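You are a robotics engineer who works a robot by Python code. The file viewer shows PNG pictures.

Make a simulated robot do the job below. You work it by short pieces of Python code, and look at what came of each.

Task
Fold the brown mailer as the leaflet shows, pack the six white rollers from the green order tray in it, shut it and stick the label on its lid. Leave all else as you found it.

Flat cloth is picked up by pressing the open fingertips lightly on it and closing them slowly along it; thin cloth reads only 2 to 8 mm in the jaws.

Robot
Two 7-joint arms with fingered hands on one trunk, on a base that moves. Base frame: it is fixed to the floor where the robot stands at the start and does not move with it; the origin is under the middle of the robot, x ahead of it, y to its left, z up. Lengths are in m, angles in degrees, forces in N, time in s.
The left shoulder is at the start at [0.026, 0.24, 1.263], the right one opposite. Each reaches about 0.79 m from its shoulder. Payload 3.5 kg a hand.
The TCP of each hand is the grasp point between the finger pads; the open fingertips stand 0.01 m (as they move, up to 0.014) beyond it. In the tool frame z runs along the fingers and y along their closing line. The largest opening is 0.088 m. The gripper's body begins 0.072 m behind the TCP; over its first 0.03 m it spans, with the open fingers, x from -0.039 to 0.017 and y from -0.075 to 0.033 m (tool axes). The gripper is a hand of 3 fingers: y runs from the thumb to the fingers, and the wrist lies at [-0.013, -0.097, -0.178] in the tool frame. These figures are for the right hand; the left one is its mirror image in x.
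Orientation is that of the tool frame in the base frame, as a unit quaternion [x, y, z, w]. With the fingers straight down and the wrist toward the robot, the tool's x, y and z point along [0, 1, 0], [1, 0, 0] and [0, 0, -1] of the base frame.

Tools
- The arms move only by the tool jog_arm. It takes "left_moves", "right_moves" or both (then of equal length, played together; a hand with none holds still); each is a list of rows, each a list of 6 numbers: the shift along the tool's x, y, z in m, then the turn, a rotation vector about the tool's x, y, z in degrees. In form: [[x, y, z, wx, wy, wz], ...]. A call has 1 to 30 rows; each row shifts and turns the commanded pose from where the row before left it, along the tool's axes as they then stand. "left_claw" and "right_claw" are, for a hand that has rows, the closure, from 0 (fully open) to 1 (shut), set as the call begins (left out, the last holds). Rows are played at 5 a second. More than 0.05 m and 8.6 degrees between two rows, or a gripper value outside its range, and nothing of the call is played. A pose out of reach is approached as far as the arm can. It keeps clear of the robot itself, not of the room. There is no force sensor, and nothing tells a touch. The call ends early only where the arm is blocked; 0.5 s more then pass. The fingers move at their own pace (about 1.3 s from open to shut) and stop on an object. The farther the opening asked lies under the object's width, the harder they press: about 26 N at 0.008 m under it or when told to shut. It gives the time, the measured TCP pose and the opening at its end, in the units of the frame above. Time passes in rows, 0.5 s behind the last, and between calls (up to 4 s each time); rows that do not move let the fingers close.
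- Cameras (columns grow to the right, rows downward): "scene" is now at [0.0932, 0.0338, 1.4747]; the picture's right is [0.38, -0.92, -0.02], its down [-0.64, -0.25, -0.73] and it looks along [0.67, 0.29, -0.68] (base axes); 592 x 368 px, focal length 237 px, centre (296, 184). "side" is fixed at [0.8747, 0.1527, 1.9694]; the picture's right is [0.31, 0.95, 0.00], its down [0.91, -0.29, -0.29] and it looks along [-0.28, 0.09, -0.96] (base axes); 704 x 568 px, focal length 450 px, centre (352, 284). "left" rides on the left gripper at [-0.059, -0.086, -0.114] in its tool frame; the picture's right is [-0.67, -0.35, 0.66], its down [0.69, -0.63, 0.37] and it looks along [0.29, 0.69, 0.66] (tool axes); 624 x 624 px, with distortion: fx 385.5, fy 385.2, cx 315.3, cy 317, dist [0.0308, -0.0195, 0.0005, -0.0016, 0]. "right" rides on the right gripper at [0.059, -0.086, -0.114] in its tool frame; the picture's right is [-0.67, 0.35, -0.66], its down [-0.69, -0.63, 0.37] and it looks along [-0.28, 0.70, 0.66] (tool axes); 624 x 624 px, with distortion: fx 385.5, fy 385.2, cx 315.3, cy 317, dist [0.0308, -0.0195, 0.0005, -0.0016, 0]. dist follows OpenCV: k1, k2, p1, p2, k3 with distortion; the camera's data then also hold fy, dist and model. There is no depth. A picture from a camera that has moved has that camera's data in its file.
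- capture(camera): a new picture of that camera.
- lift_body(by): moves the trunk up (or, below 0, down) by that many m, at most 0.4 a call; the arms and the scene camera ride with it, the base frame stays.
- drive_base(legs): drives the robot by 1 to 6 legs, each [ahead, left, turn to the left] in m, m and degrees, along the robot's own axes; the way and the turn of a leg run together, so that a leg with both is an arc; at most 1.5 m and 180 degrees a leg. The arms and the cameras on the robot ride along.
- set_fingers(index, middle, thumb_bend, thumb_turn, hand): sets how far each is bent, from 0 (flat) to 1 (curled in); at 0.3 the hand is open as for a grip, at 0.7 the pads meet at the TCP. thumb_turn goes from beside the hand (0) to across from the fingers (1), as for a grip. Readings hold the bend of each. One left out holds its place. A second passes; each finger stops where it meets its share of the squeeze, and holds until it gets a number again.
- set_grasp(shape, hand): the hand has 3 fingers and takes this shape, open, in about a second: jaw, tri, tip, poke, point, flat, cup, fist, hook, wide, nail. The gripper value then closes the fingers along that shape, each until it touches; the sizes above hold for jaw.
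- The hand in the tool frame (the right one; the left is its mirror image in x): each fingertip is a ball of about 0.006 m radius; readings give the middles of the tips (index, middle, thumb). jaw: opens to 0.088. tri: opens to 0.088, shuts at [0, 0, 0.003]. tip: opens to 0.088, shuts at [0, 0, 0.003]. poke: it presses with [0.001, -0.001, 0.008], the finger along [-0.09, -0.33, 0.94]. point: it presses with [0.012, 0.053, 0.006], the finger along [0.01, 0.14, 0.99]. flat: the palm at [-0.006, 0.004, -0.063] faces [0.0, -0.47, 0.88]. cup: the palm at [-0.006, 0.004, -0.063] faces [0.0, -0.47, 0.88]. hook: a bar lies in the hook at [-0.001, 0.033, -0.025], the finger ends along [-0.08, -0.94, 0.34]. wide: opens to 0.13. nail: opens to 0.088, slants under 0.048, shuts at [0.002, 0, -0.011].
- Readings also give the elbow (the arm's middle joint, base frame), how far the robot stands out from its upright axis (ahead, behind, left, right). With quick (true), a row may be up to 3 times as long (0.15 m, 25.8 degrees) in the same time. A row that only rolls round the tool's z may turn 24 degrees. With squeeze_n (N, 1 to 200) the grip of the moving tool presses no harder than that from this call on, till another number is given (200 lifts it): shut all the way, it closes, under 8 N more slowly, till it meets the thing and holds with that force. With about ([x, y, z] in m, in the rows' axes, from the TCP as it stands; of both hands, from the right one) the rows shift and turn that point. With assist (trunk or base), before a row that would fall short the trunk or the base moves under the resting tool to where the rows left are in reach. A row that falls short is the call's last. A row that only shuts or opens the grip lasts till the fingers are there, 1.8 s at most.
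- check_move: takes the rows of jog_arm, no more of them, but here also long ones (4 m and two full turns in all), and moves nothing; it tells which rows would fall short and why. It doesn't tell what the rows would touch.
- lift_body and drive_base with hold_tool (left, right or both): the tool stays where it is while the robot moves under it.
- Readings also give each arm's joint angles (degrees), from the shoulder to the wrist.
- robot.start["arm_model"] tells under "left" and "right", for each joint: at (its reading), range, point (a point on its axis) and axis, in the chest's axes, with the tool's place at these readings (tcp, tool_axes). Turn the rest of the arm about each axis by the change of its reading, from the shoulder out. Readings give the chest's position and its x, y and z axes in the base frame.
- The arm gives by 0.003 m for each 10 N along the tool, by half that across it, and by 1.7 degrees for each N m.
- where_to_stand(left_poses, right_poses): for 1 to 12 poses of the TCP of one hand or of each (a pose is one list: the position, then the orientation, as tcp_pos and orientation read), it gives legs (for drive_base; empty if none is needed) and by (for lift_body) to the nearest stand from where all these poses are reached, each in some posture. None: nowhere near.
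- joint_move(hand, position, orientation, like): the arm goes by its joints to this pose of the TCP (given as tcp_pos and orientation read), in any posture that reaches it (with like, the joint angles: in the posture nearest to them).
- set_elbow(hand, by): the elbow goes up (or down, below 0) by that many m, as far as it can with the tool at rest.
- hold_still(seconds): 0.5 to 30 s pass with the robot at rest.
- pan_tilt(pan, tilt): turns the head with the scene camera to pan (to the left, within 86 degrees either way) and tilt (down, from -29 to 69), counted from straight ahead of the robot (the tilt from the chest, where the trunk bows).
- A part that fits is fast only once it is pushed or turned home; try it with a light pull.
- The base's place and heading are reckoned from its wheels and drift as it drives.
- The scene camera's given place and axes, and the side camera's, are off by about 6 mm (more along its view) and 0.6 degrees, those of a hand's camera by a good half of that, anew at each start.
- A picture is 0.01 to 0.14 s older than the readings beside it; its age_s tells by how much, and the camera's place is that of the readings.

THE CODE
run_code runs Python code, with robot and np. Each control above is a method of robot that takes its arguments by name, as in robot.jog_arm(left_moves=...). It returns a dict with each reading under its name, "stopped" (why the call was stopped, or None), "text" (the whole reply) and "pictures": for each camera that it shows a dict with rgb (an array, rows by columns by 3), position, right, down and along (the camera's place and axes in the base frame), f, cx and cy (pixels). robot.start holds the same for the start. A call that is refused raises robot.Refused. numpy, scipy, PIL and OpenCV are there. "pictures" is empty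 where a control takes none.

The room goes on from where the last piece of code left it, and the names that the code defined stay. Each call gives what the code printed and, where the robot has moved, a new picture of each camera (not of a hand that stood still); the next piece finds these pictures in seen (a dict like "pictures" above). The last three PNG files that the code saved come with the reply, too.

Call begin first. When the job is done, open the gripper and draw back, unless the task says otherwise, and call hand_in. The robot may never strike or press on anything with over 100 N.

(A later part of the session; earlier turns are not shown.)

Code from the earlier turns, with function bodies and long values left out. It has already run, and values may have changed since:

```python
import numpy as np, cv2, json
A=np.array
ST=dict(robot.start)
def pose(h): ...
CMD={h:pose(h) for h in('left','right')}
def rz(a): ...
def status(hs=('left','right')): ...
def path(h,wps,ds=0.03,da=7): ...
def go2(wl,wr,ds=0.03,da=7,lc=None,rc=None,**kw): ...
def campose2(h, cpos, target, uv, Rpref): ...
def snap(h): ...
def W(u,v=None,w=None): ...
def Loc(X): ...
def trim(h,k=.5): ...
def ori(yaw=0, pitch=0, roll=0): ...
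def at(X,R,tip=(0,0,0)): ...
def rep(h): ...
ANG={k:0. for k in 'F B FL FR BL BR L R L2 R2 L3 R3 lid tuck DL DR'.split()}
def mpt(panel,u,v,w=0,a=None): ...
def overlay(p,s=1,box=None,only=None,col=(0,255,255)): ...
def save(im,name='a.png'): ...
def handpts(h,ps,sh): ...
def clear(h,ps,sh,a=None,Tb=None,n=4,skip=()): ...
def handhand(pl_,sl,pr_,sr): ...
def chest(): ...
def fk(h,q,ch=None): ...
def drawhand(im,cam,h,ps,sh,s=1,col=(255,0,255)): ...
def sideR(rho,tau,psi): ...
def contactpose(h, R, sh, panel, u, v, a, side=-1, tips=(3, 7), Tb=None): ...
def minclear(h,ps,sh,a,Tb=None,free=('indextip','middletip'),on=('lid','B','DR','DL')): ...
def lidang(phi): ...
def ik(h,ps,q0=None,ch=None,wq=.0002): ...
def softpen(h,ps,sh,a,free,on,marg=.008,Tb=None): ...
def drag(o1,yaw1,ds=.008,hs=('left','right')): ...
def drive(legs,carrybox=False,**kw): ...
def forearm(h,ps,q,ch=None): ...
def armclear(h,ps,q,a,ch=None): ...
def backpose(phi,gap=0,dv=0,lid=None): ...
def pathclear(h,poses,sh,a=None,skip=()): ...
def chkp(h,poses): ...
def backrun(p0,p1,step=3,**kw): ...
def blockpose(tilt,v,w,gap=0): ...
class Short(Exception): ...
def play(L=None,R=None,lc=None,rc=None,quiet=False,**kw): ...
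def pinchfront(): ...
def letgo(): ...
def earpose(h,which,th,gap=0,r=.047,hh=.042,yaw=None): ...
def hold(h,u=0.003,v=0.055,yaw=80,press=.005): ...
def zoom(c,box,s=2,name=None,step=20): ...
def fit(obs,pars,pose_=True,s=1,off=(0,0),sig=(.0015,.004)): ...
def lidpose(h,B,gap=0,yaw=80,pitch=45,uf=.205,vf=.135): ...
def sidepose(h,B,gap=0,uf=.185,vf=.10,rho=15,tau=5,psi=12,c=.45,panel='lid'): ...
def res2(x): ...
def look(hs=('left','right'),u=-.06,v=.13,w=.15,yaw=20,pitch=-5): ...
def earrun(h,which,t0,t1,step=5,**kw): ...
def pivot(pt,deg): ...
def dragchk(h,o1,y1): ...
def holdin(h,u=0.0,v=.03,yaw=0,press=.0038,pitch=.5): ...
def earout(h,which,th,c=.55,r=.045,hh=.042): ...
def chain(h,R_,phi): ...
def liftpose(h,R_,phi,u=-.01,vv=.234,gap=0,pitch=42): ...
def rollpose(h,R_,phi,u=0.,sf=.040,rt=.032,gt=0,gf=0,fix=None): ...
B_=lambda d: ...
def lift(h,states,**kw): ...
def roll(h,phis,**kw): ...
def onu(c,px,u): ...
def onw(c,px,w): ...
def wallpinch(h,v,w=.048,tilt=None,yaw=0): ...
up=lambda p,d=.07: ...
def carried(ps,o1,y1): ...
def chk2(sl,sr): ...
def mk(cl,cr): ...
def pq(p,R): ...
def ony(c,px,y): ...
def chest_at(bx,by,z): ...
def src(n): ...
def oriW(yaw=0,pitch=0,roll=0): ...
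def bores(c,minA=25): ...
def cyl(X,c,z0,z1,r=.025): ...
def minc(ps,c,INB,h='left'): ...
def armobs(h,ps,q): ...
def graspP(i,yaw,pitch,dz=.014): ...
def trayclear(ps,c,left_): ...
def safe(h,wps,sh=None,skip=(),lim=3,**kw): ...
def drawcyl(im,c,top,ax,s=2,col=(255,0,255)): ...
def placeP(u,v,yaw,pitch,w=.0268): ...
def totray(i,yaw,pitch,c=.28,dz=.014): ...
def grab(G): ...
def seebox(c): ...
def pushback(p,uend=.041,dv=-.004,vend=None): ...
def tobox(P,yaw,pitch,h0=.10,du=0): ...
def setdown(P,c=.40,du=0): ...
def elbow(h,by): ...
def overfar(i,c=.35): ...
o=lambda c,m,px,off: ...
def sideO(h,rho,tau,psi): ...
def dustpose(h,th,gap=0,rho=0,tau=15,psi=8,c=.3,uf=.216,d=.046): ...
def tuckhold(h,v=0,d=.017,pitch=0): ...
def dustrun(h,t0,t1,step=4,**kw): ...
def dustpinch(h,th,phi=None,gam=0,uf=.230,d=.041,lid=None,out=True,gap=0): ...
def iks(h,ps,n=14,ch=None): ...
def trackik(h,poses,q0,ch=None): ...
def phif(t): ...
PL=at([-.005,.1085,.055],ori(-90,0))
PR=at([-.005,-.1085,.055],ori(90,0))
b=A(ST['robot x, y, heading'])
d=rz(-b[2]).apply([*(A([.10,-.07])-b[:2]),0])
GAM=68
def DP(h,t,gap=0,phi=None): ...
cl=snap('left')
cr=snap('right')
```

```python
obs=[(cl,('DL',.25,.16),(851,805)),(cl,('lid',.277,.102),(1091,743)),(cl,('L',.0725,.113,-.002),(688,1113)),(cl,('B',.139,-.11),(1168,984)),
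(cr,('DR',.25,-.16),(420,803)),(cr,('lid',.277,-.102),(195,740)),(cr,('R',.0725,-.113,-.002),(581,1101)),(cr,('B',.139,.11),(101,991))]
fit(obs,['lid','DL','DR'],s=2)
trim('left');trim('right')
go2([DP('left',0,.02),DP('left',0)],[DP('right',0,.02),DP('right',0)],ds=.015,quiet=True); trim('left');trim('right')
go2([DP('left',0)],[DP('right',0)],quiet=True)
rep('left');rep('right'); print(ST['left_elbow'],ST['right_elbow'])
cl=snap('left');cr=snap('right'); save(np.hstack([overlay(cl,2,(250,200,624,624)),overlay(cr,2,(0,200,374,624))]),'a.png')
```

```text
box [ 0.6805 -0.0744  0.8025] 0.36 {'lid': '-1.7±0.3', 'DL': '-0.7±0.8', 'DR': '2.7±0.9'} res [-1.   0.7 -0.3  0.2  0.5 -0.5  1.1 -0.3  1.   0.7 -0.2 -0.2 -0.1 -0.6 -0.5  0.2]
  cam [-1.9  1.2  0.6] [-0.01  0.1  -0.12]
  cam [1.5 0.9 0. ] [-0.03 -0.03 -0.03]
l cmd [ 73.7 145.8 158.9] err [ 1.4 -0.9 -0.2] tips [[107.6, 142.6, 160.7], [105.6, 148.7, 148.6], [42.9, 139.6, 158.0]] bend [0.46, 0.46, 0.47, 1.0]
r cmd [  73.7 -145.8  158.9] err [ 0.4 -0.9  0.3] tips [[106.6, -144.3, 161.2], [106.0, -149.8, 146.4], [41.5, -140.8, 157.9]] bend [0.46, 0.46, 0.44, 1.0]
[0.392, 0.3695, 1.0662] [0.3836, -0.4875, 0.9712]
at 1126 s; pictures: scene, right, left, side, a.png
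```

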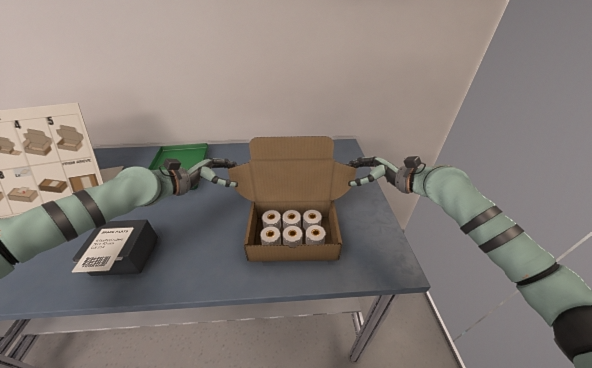

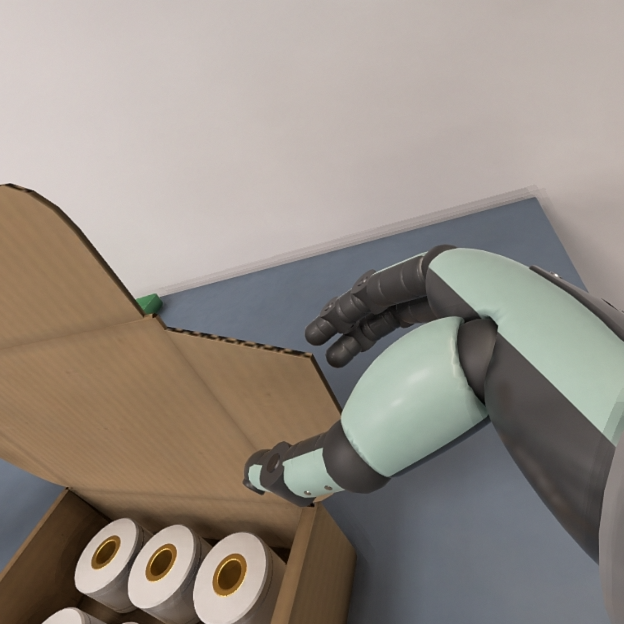

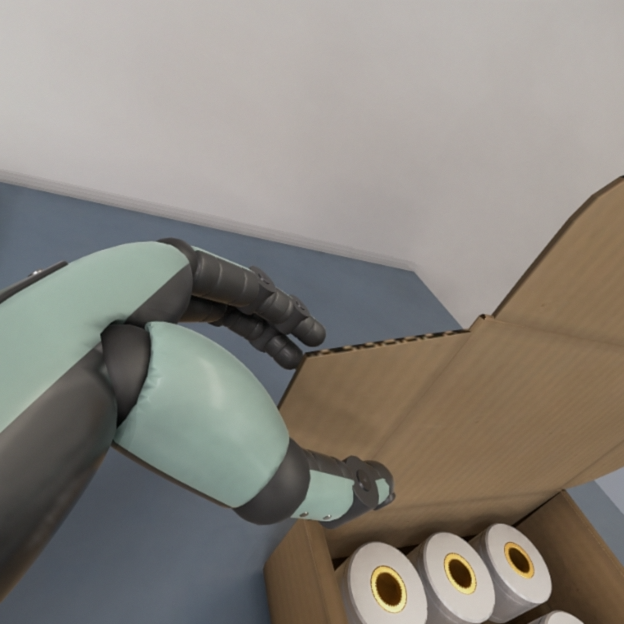

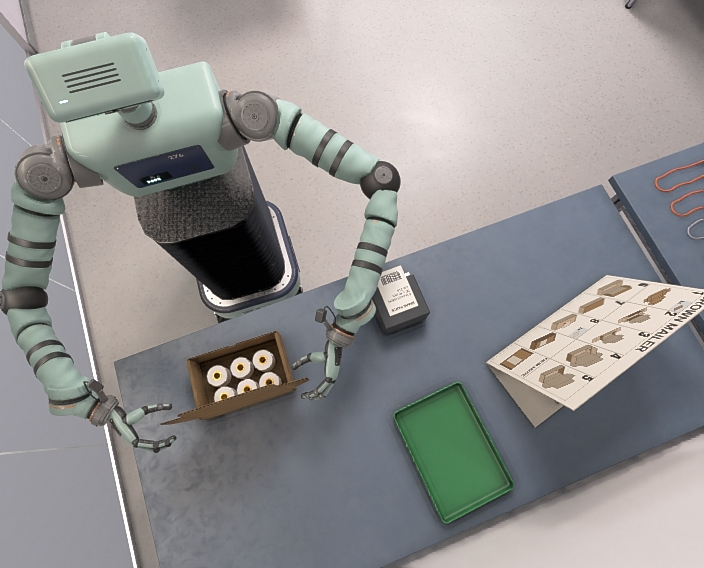

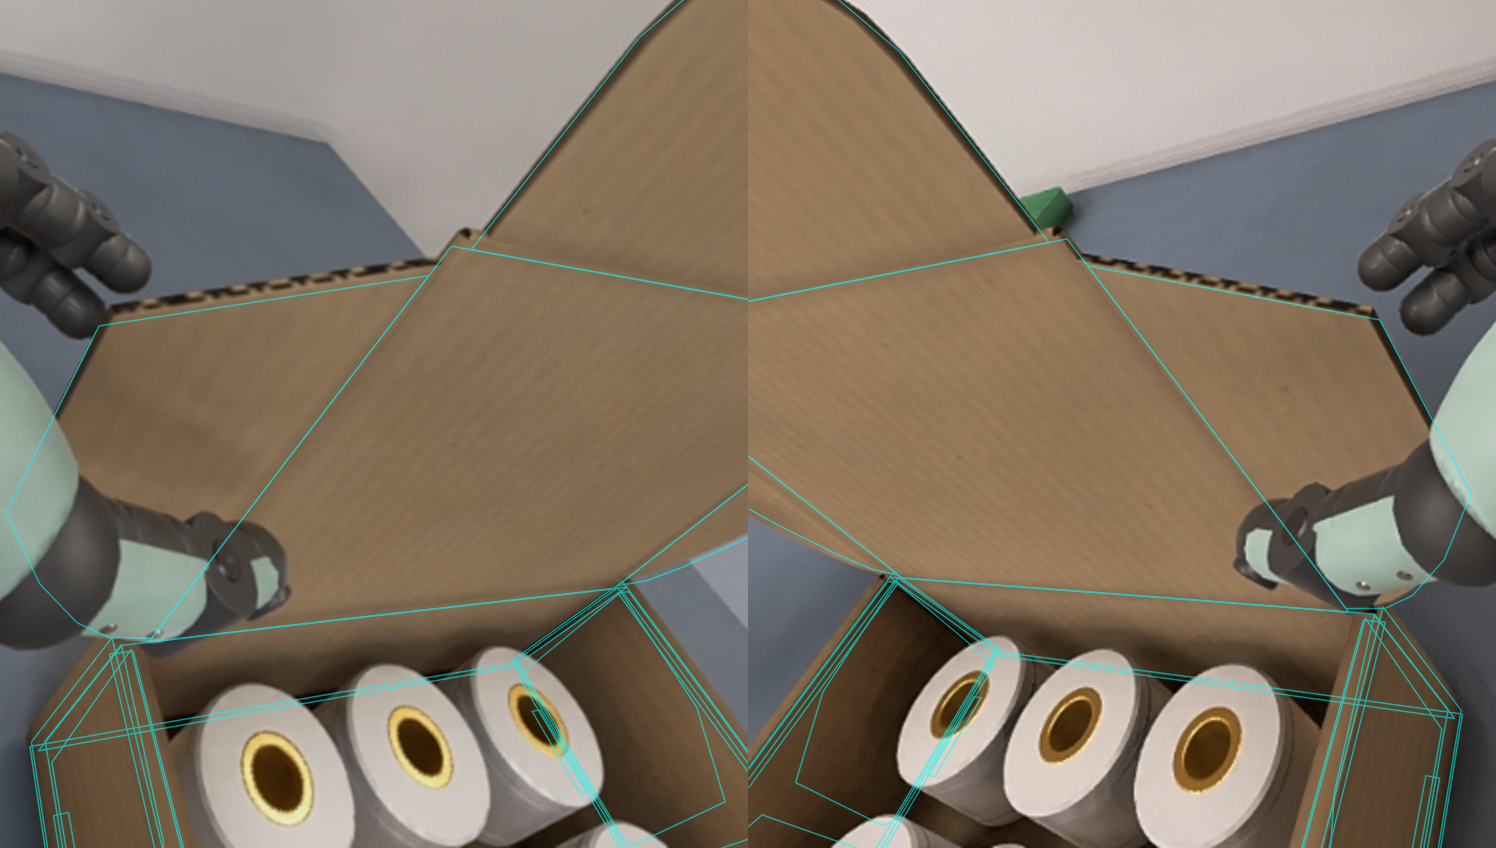

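```python
elbow('right',.08)
play([CMD['left']]*2,[CMD['right']]*2,lc=1,rc=1,quiet=True,squeeze_n=18)
rep('left');rep('right')
def dust2(t0,t1,step=3,**kw):
    ts=np.linspace(t0,t1,int(np.ceil(abs(t1-t0)/step))+1)[1:]
    play([DP('left',t) for t in ts],[DP('right',t) for t in ts],quiet=True,**kw); ANG['DL']=ANG['DR']=t1; rep('left');rep('right'); print(ST['left_elbow'],ST['right_elbow'])
def both2(box=(250,200,624,624)):
    global cl,cr
    cl=snap('left');cr=snap('right'); save(np.hstack([overlay(cl,2,box),overlay(cr,2,(624-box[2],box[1],624-box[0],box[3]))]),'a.png')
dust2(0,45); both2()
```

```text
elbow None [0.3918, -0.5207, 1.0481] [63.5, 59.3, -53.9, 83.9, 119.7, -21.9, 43.3]
l cmd [ 73.7 145.8 158.9] err [ 2.3 -1.8  0.4] tips [[78.3, 139.5, 162.1], [80.2, 146.4, 149.1], [69.4, 141.5, 158.9]] bend [0.7, 0.71, 0.68, 1.0]
r cmd [  73.7 -145.8  158.9] err [-0.8 -1.  -0.5] tips [[74.5, -142.1, 161.2], [74.5, -147.0, 151.6], [64.9, -144.0, 157.9]] bend [0.71, 0.71, 0.67, 1.0]
l cmd [ 43.  133.  159.8] err [ 1.2  3.2 -1. ] tips [[49.6, 134.1, 161.0], [46.5, 139.9, 149.1], [40.8, 130.0, 158.4]] bend [0.7, 0.71, 0.69, 1.0]
r cmd [  43.  -133.   159.8] err [ 0.3 -1.2 -0.5] tips [[48.4, -132.8, 163.4], [45.0, -135.5, 149.1], [39.2, -127.7, 159.4]] bend [0.71, 0.71, 0.67, 1.0]
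[0.4386, 0.2877, 1.2316] [0.4394, -0.4334, 1.2395]
at 1133 s; pictures: scene, right, left, side, a.png
```

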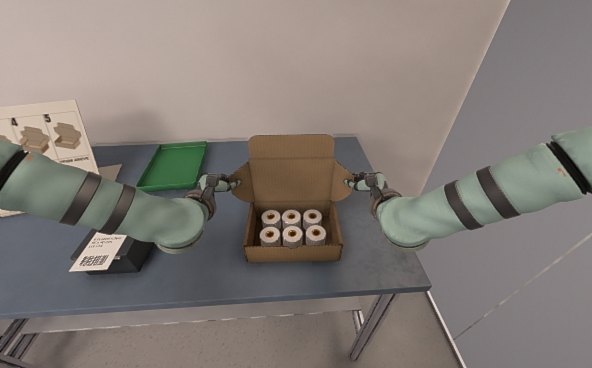

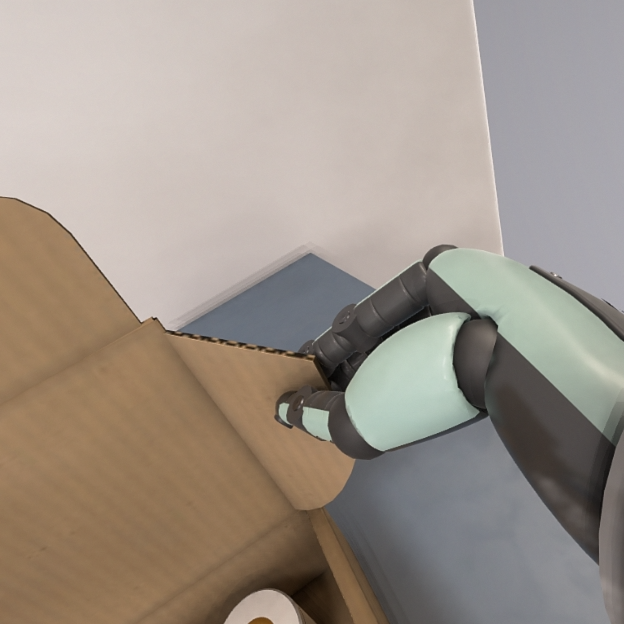

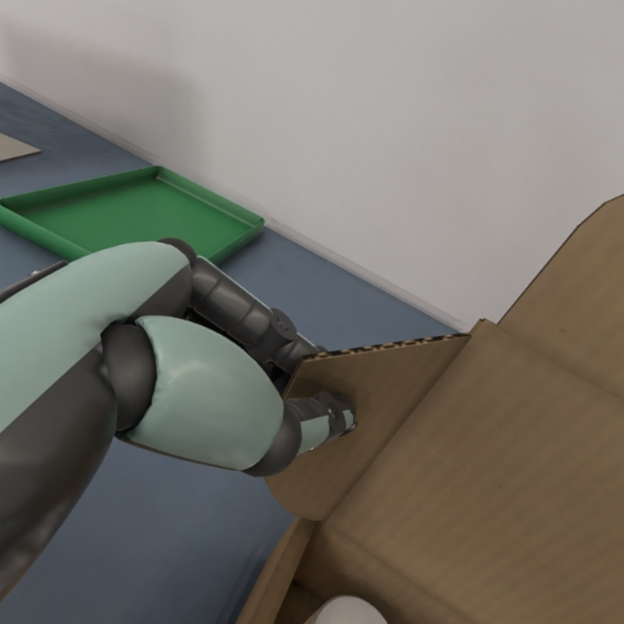

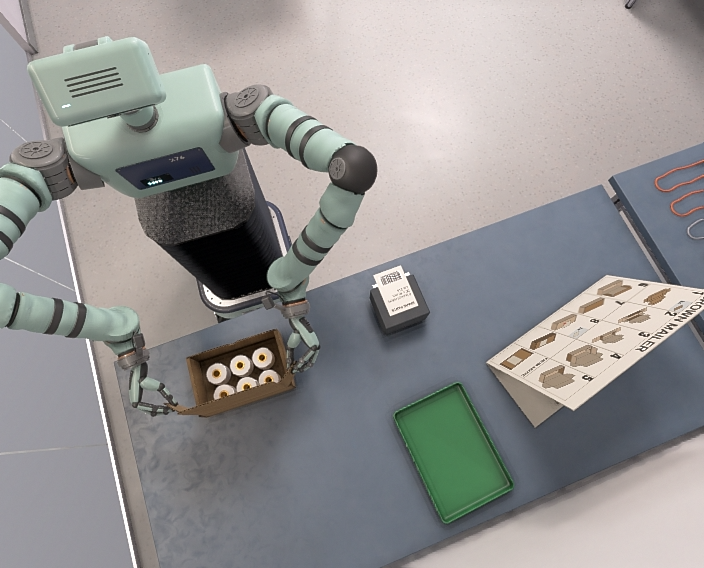

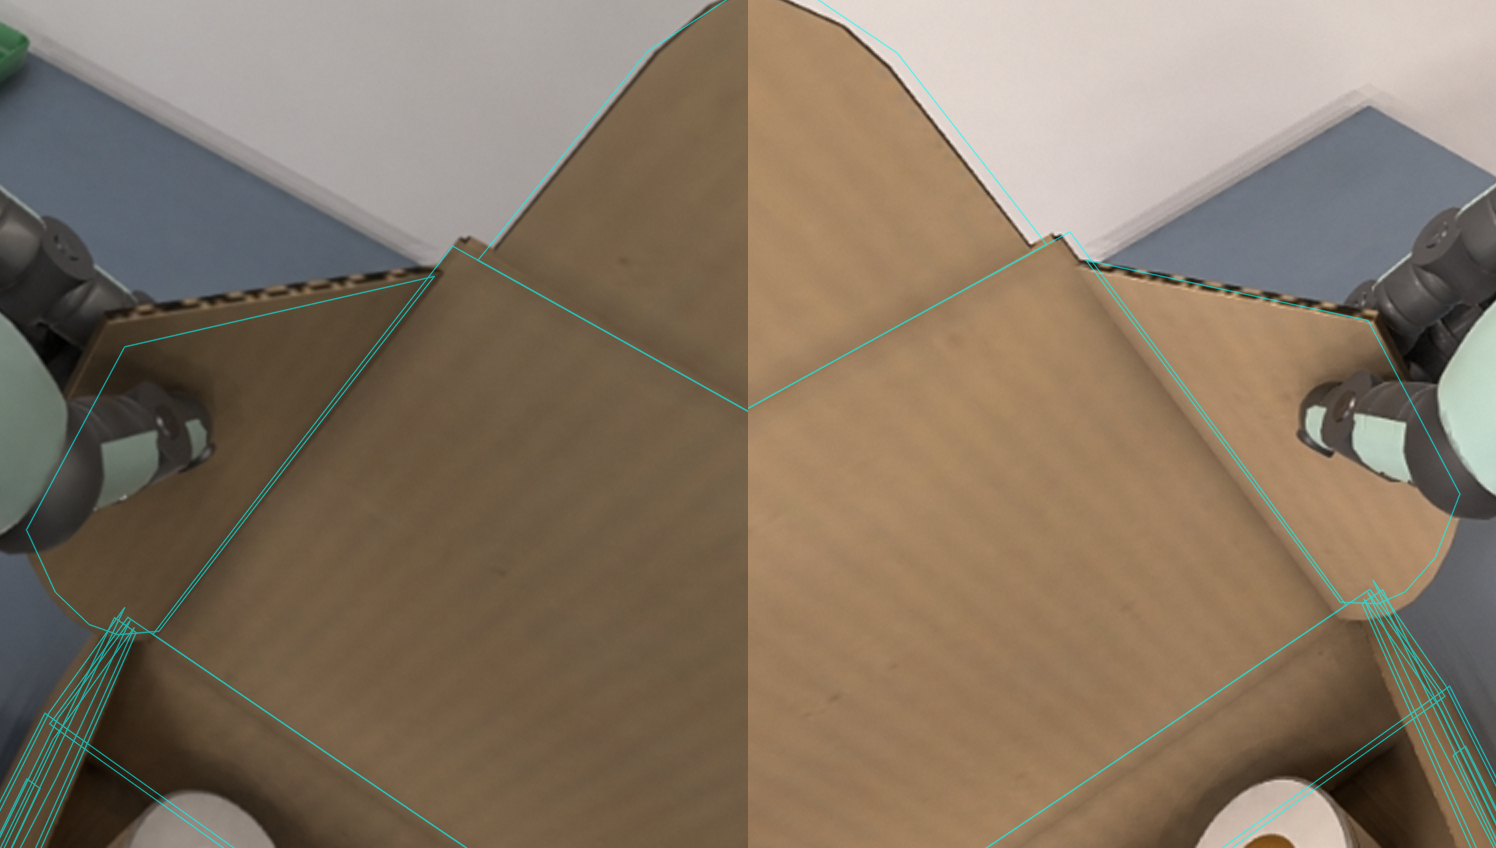

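```python
dust2(45,60); dust2(60,80,squeeze_n=12,lc=1,rc=1); both2(); print(handhand(pose('left'),1.,pose('right'),1.))
```

```text
l cmd [ 36.2 124.1 160. ] err [ 0.8  1.3 -0.3] tips [[42.5, 125.4, 161.9], [38.3, 129.0, 151.6], [34.9, 118.7, 159.9]] bend [0.7, 0.71, 0.69, 1.0]
r cmd [  36.2 -124.1  160. ] err [ 0.8 -2.5 -0.4] tips [[41.0, -125.6, 162.1], [36.3, -128.6, 148.2], [33.9, -119.6, 159.7]] bend [0.71, 0.71, 0.67, 1.0]
[0.4447, 0.3155, 1.1503] [0.4477, -0.4668, 1.1624]
l cmd [ 31.1 110.4 160.2] err [0.3 0.7 1.4] tips [[38.0, 112.6, 163.8], [31.6, 115.1, 151.3], [30.3, 104.2, 161.8]] bend [0.69, 0.71, 0.68, 1.0]
r cmd [  31.1 -110.4  160.2] err [-1.  -4.3  0.1] tips [[36.2, -114.2, 165.0], [28.4, -116.2, 149.9], [27.4, -104.7, 161.6]] bend [0.71, 0.72, 0.67, 1.0]
[0.4592, 0.2888, 1.1311] [0.4604, -0.4402, 1.1474]
cam/cam:97
at 1137 s; pictures: scene, right, left, side, a.png
```

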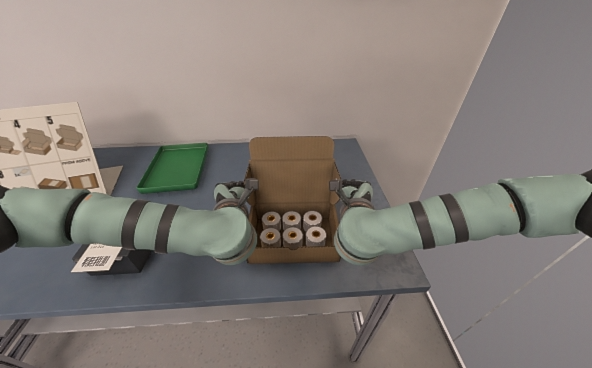

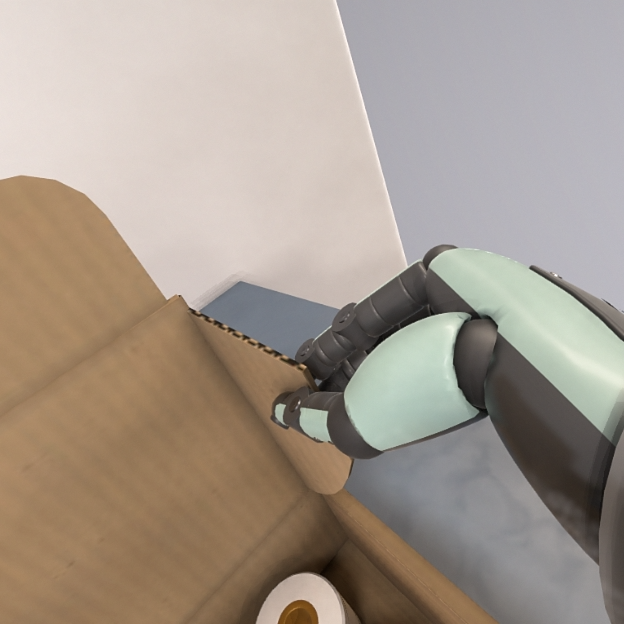

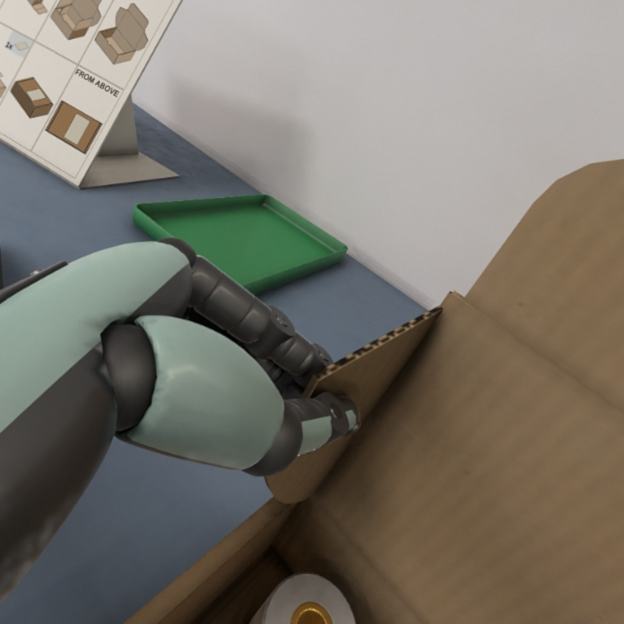

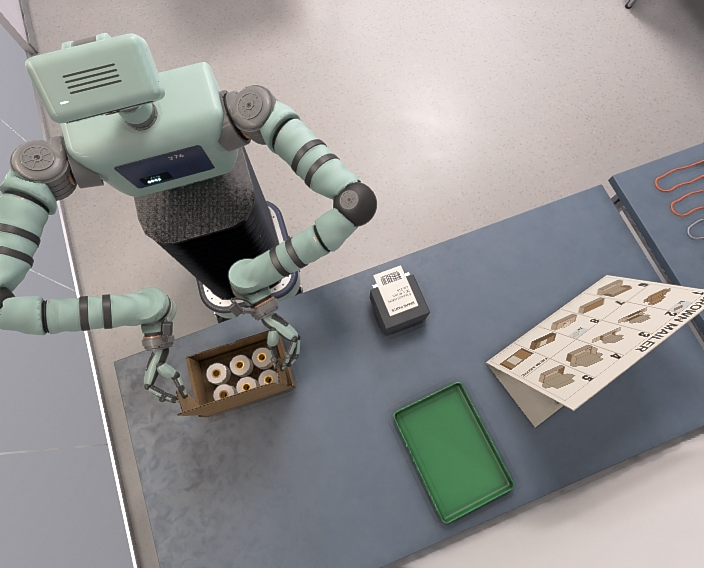

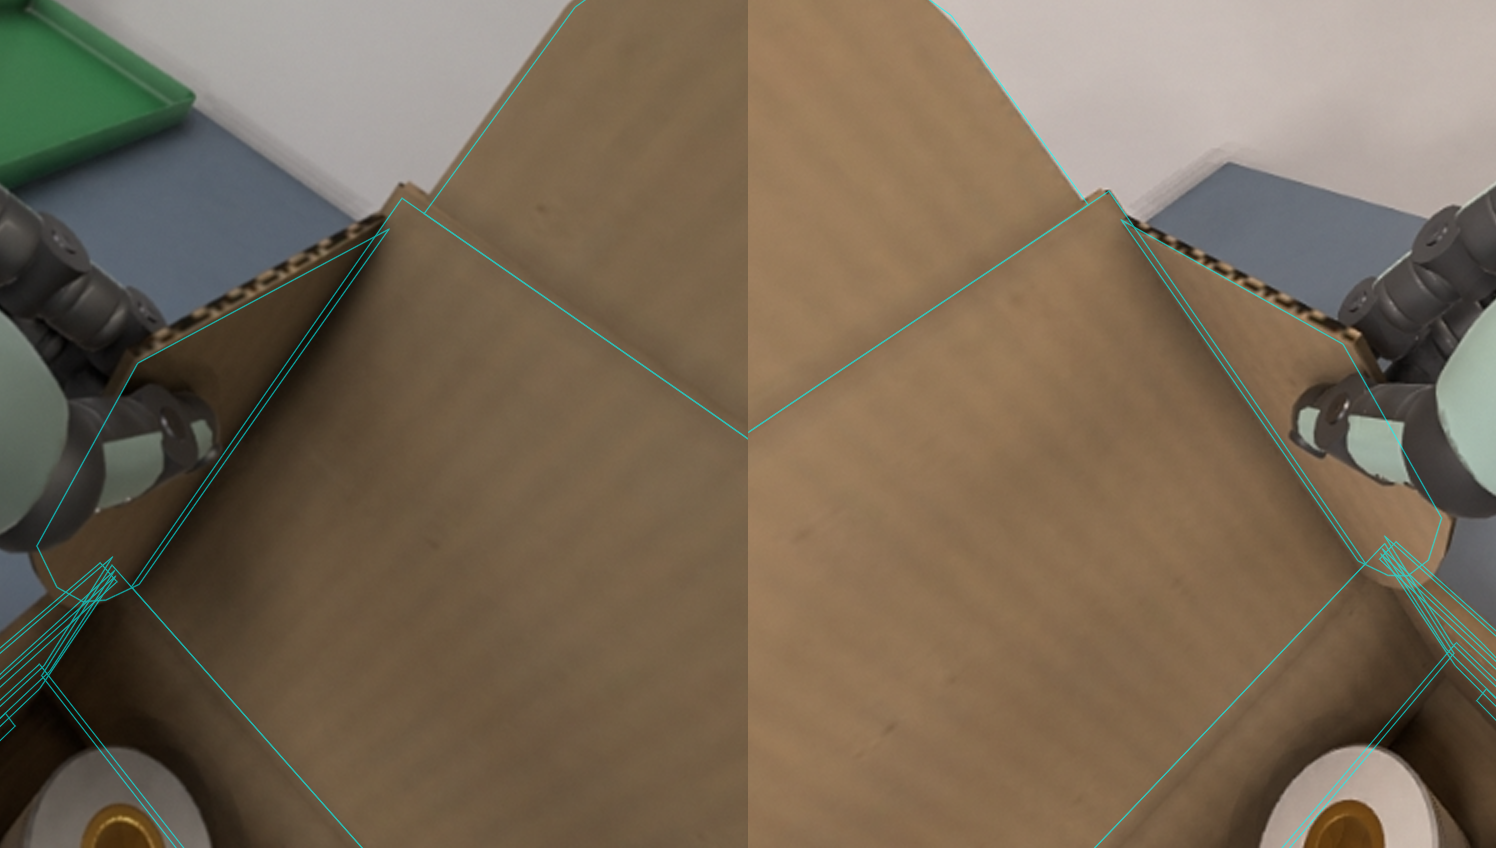

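```python
print(handhand(DP('left',106),1.,DP('right',106),1.))
dust2(80,106); both2(); save(np.hstack([overlay(cl,2,(250,200,624,624)),overlay(cr,2,(0,200,374,624))]),'b.png')
dust2(106,76,step=4)
play([CMD['left']]*2,[CMD['right']]*2,lc=.5,rc=.5,quiet=True)
go2([DP('left',68,.015),DP('left',62,.06,45)],[DP('right',68,.015),DP('right',62,.06,45)],ds=.012,quiet=True); ANG['DL']=ANG['DR']=65; both2((200,150,624,624))
```

```text
cam/cam:23
l cmd [ 31.9  91.7 160.2] err [-0.3  3.8  1.4] tips [[39.8, 100.1, 163.0], [34.0, 101.0, 150.9], [31.6, 87.4, 161.9]] bend [0.65, 0.7, 0.67, 1.0]
r cmd [ 31.9 -91.7 160.2] err [-1.8 -5.8  0.3] tips [[35.9, -100.2, 160.9], [31.2, -101.4, 150.8], [29.5, -87.9, 160.6]] bend [0.68, 0.7, 0.68, 1.0]
[0.4666, 0.2627, 1.0841] [0.469, -0.414, 1.1033]
l cmd [ 31.7 113.3 160.2] err [ 1.2 -1.5  1. ] tips [[39.7, 111.5, 163.9], [33.7, 115.1, 151.6], [30.3, 103.5, 159.1]] bend [0.68, 0.71, 0.69, 1.0]
r cmd [  31.7 -113.3  160.2] err [ 0.1 -1.1  1.4] tips [[35.6, -114.7, 162.1], [31.6, -115.7, 152.6], [28.3, -105.9, 159.4]] bend [0.71, 0.71, 0.67, 1.0]
[0.4471, 0.3093, 1.0731] [0.4425, -0.4662, 1.0805]
at 1144 s; pictures: scene, right, left, side, b.png, a.png
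```

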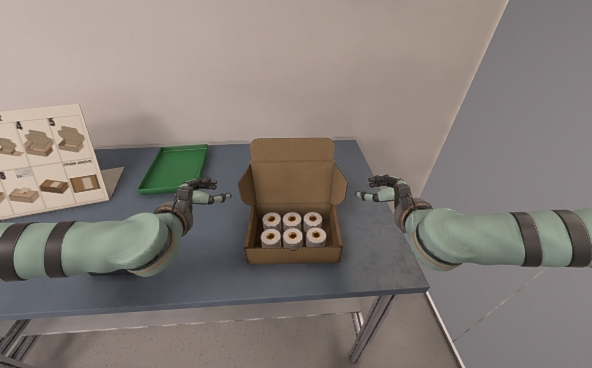

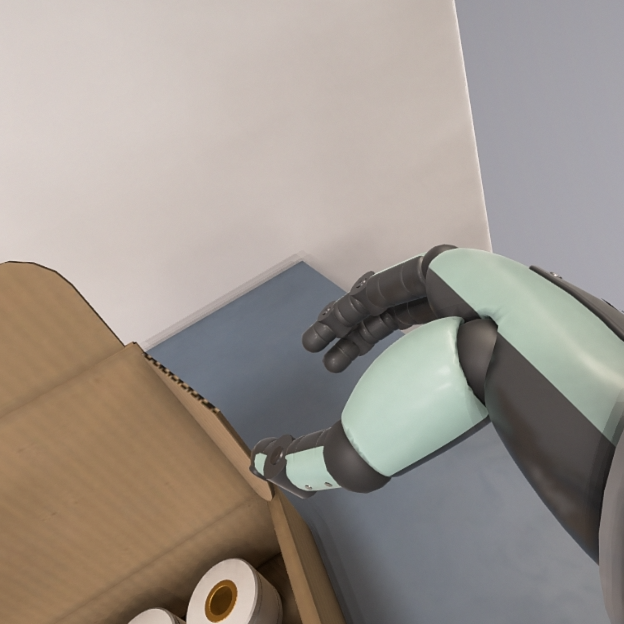

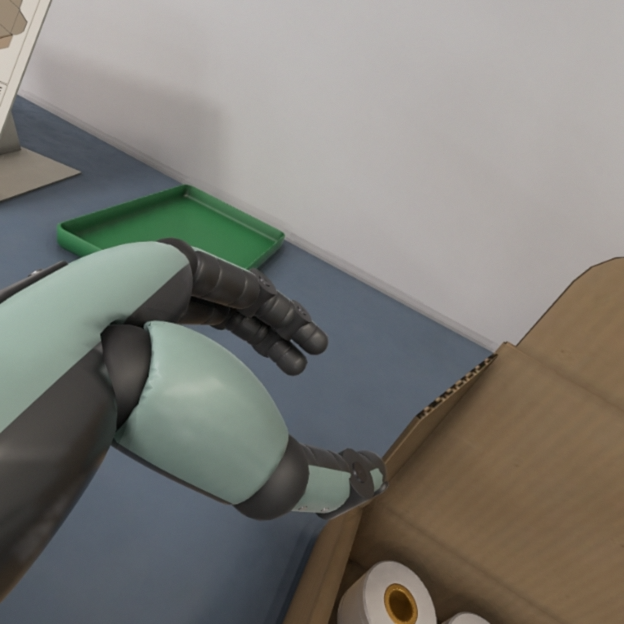

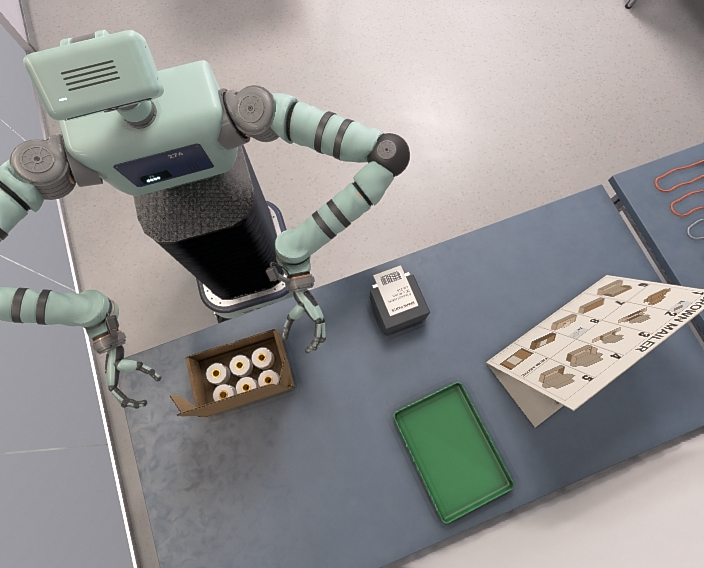

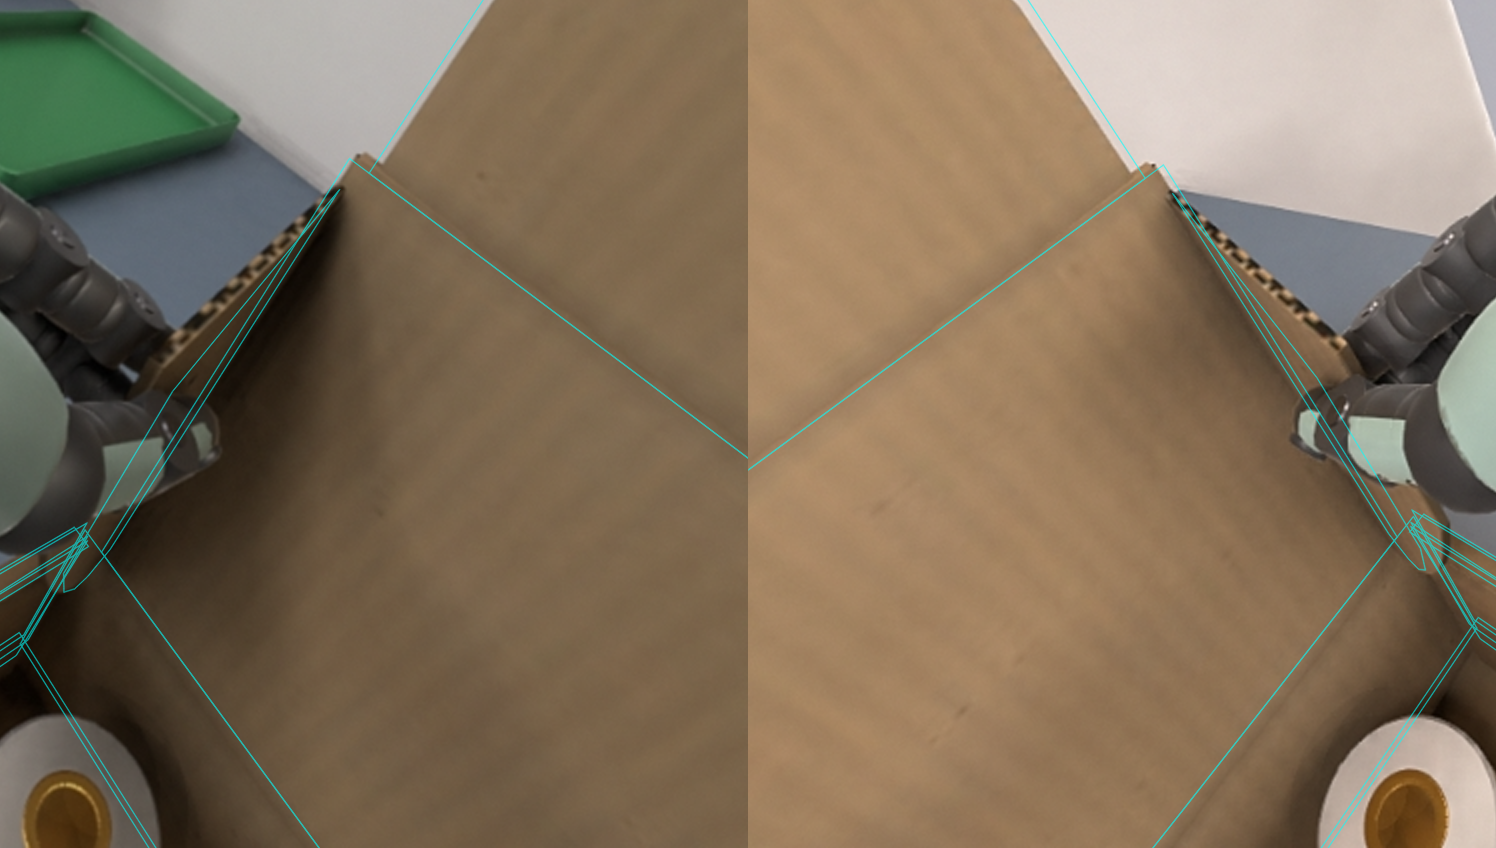

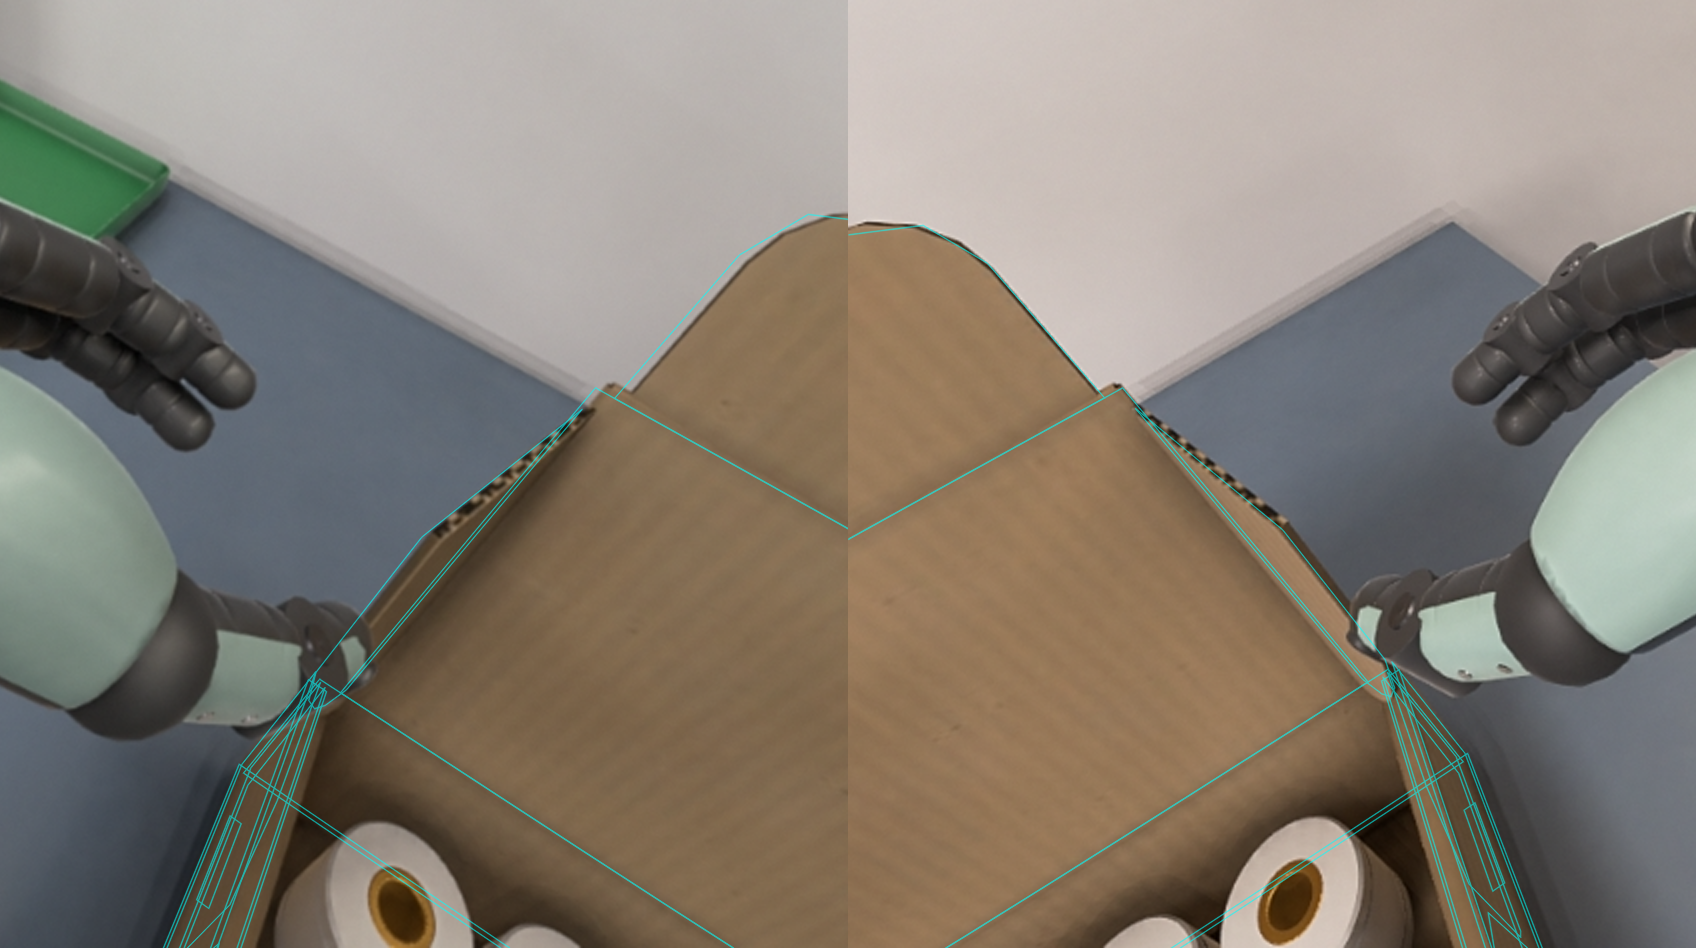

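```python
a_=(400,300);b_=(-848,300)
obs=[o(cl,('DL',.25,.16),(443,540),a_),o(cl,('lid',.277,.102),(609,386),a_),o(cr,('DR',.25,-.16),(1277,524),b_),o(cr,('lid',.277,-.102),(1116,386),b_)]
cs=snap('side'); save(overlay(cs,4,(150,310,320,440)),'b.png')
def TK(th,phi=None,lid=None,d=.045,v=.0,gap=0):
    a=dict(ANG); a['tuck']=th; a['lid']=np.interp(th,[0,50,116],[ANG['lid'],ANG['lid'],-8]) if lid is None else lid
    phi=np.interp(th,[0,30,60,90,120],[3,33,58,75,92]) if phi is None else phi
    R=ori(0,a['lid']+phi); return (W(mpt('tuck',.277+d,v,-.00125,a))-R.apply([.002,0,.003+gap]),R),a
WP=campose2('right',W([-.03,-.34,.27]),W([.03,-.10,.18]),(190,250),sideO('right',0,25,-5))
print(Loc(WP[0]),clear('right',WP,.5))
q=A(ST['left_joint angles'])
for t in(0,30,60,90,116):
    ps,a=TK(t); q,e,el=ik('left',ps,q); print(t,Loc(ps[0]).round(3),round(e*1000),q.round(0),el.round(2),clear('left',ps,1.,a,n=3,skip=('indextip','middletip','thumbtip')),armclear('left',ps,q,a),handhand(ps,1.,WP,.5))
```

```text
[-0.0048 -0.2331  0.1602] indextip-DR:83 index-DR:88 middletip-DR:89 middle-DR:94
0 [ 0.077 -0.002  0.253] 0 [ 142.   20. -141.   66.  142.  -45.   67.] [0.42 0.08 1.32] index-tuck:4 thumb-tuck:4 middle-tuck:7 arm-tuck:150 indextip/indextip:227
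30 [ 0.053 -0.002  0.247] 0 [ 144.   25. -135.   98.   64.  -57.  147.] [0.41 0.1  1.34] index-tuck:4 thumb-tuck:4 middle-tuck:7 arm-tuck:150 cam/thumbtip:210
60 [ 0.037 -0.002  0.231] 0 [ 120.   31. -116.  106.   47. -108.  166.] [0.48 0.15 1.24] thumb-tuck:4 index-tuck:5 middle-tuck:8 arm-tuck:149 cam/thumbtip:183
90 [ 0.037 -0.002  0.21 ] 0 [ 102.   30. -107.  101.   29. -125.  166.] [0.49 0.17 1.14] thumb-tuck:2 index-tuck:6 middle-tuck:10 arm-F:104 cam/thumbtip:172
116 [ 0.045 -0.002  0.19 ] 0 [  91.   26. -104.   89.   11. -127.  166.] [0.49 0.17 1.08] thumb-tuck:-1 index-tuck:7 middle-tuck:10 arm-F:48 cam/indextip:166
at 1144 s; pictures: b.png
```

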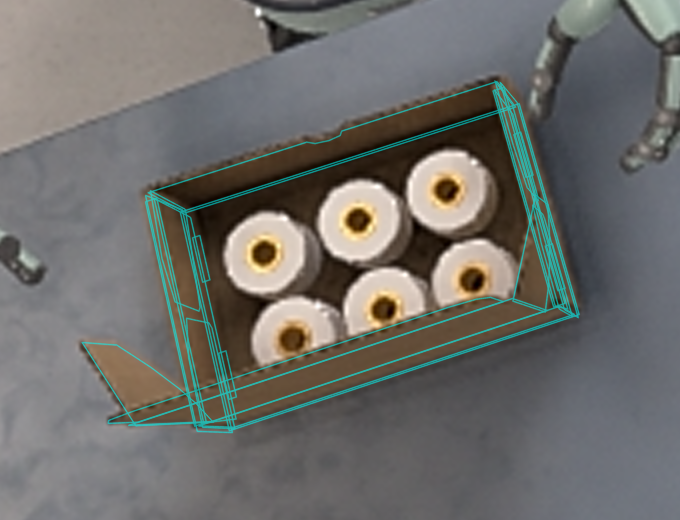

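```python
def TK(th,phi=None,lid=None,d=.044,v=.02,gap=0,gam=25):
    a=dict(ANG); a['tuck']=th; a['lid']=np.interp(th,[0,50,116],[LID0,LID0,-8]) if lid is None else lid
    phi=np.interp(th,[0,30,60,90,120],[3,33,58,75,92]) if phi is None else phi
    R=ori(0,a['lid']+phi,-gam); return (W(mpt('tuck',.277+d,v,-.00125,a))-R.apply([.002,0,.003+gap]),R),a
LID0=ANG['lid']; print(TK(0)[0][1].apply([0,0,1]))
trim('left');trim('right')
safe('right',[WP],.5,quiet=True)
safe('left',[at([-.03,.12,.27],ori(0,25,-45)),TK(0,gap=.06)[0]],.5,quiet=True); status(); print(ST['left_elbow'])
print(chkp('left',path('left',[TK(0)[0]])+[TK(t)[0] for t in range(4,121,5)]))
cl=snap('left');cr=snap('right'); save(overlay(cr,2),'a.png'); save(overlay(cl,2),'b.png')
```

```text
[ 0.0232 -0.4225 -0.9061]
clear thumbtip-DR:46 at 0/10
clear middletip-tuck:23 at 10/13
left p [ 0.758  -0.0309  1.11  ] err mm [ 2.4 -1.8  0.9] rot [-0.1 -0.2 -0.1] w 0.0448 J [145.5, 38.9, -142.5, 77.8, 162.2, -26.0, 42.0]
right p [ 0.6798 -0.3101  0.9641] err mm [ 2.6 -2.6  1.4] rot [-0.1 -0.5  0.6] w 0.0436 J [60.0, 58.6, -39.6, 63.0, 161.4, -85.1, 28.7]
[0.4013, 0.1722, 1.3507]
every row is in reach
at 1151 s; pictures: scene, right, left, side, a.png, b.png
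```

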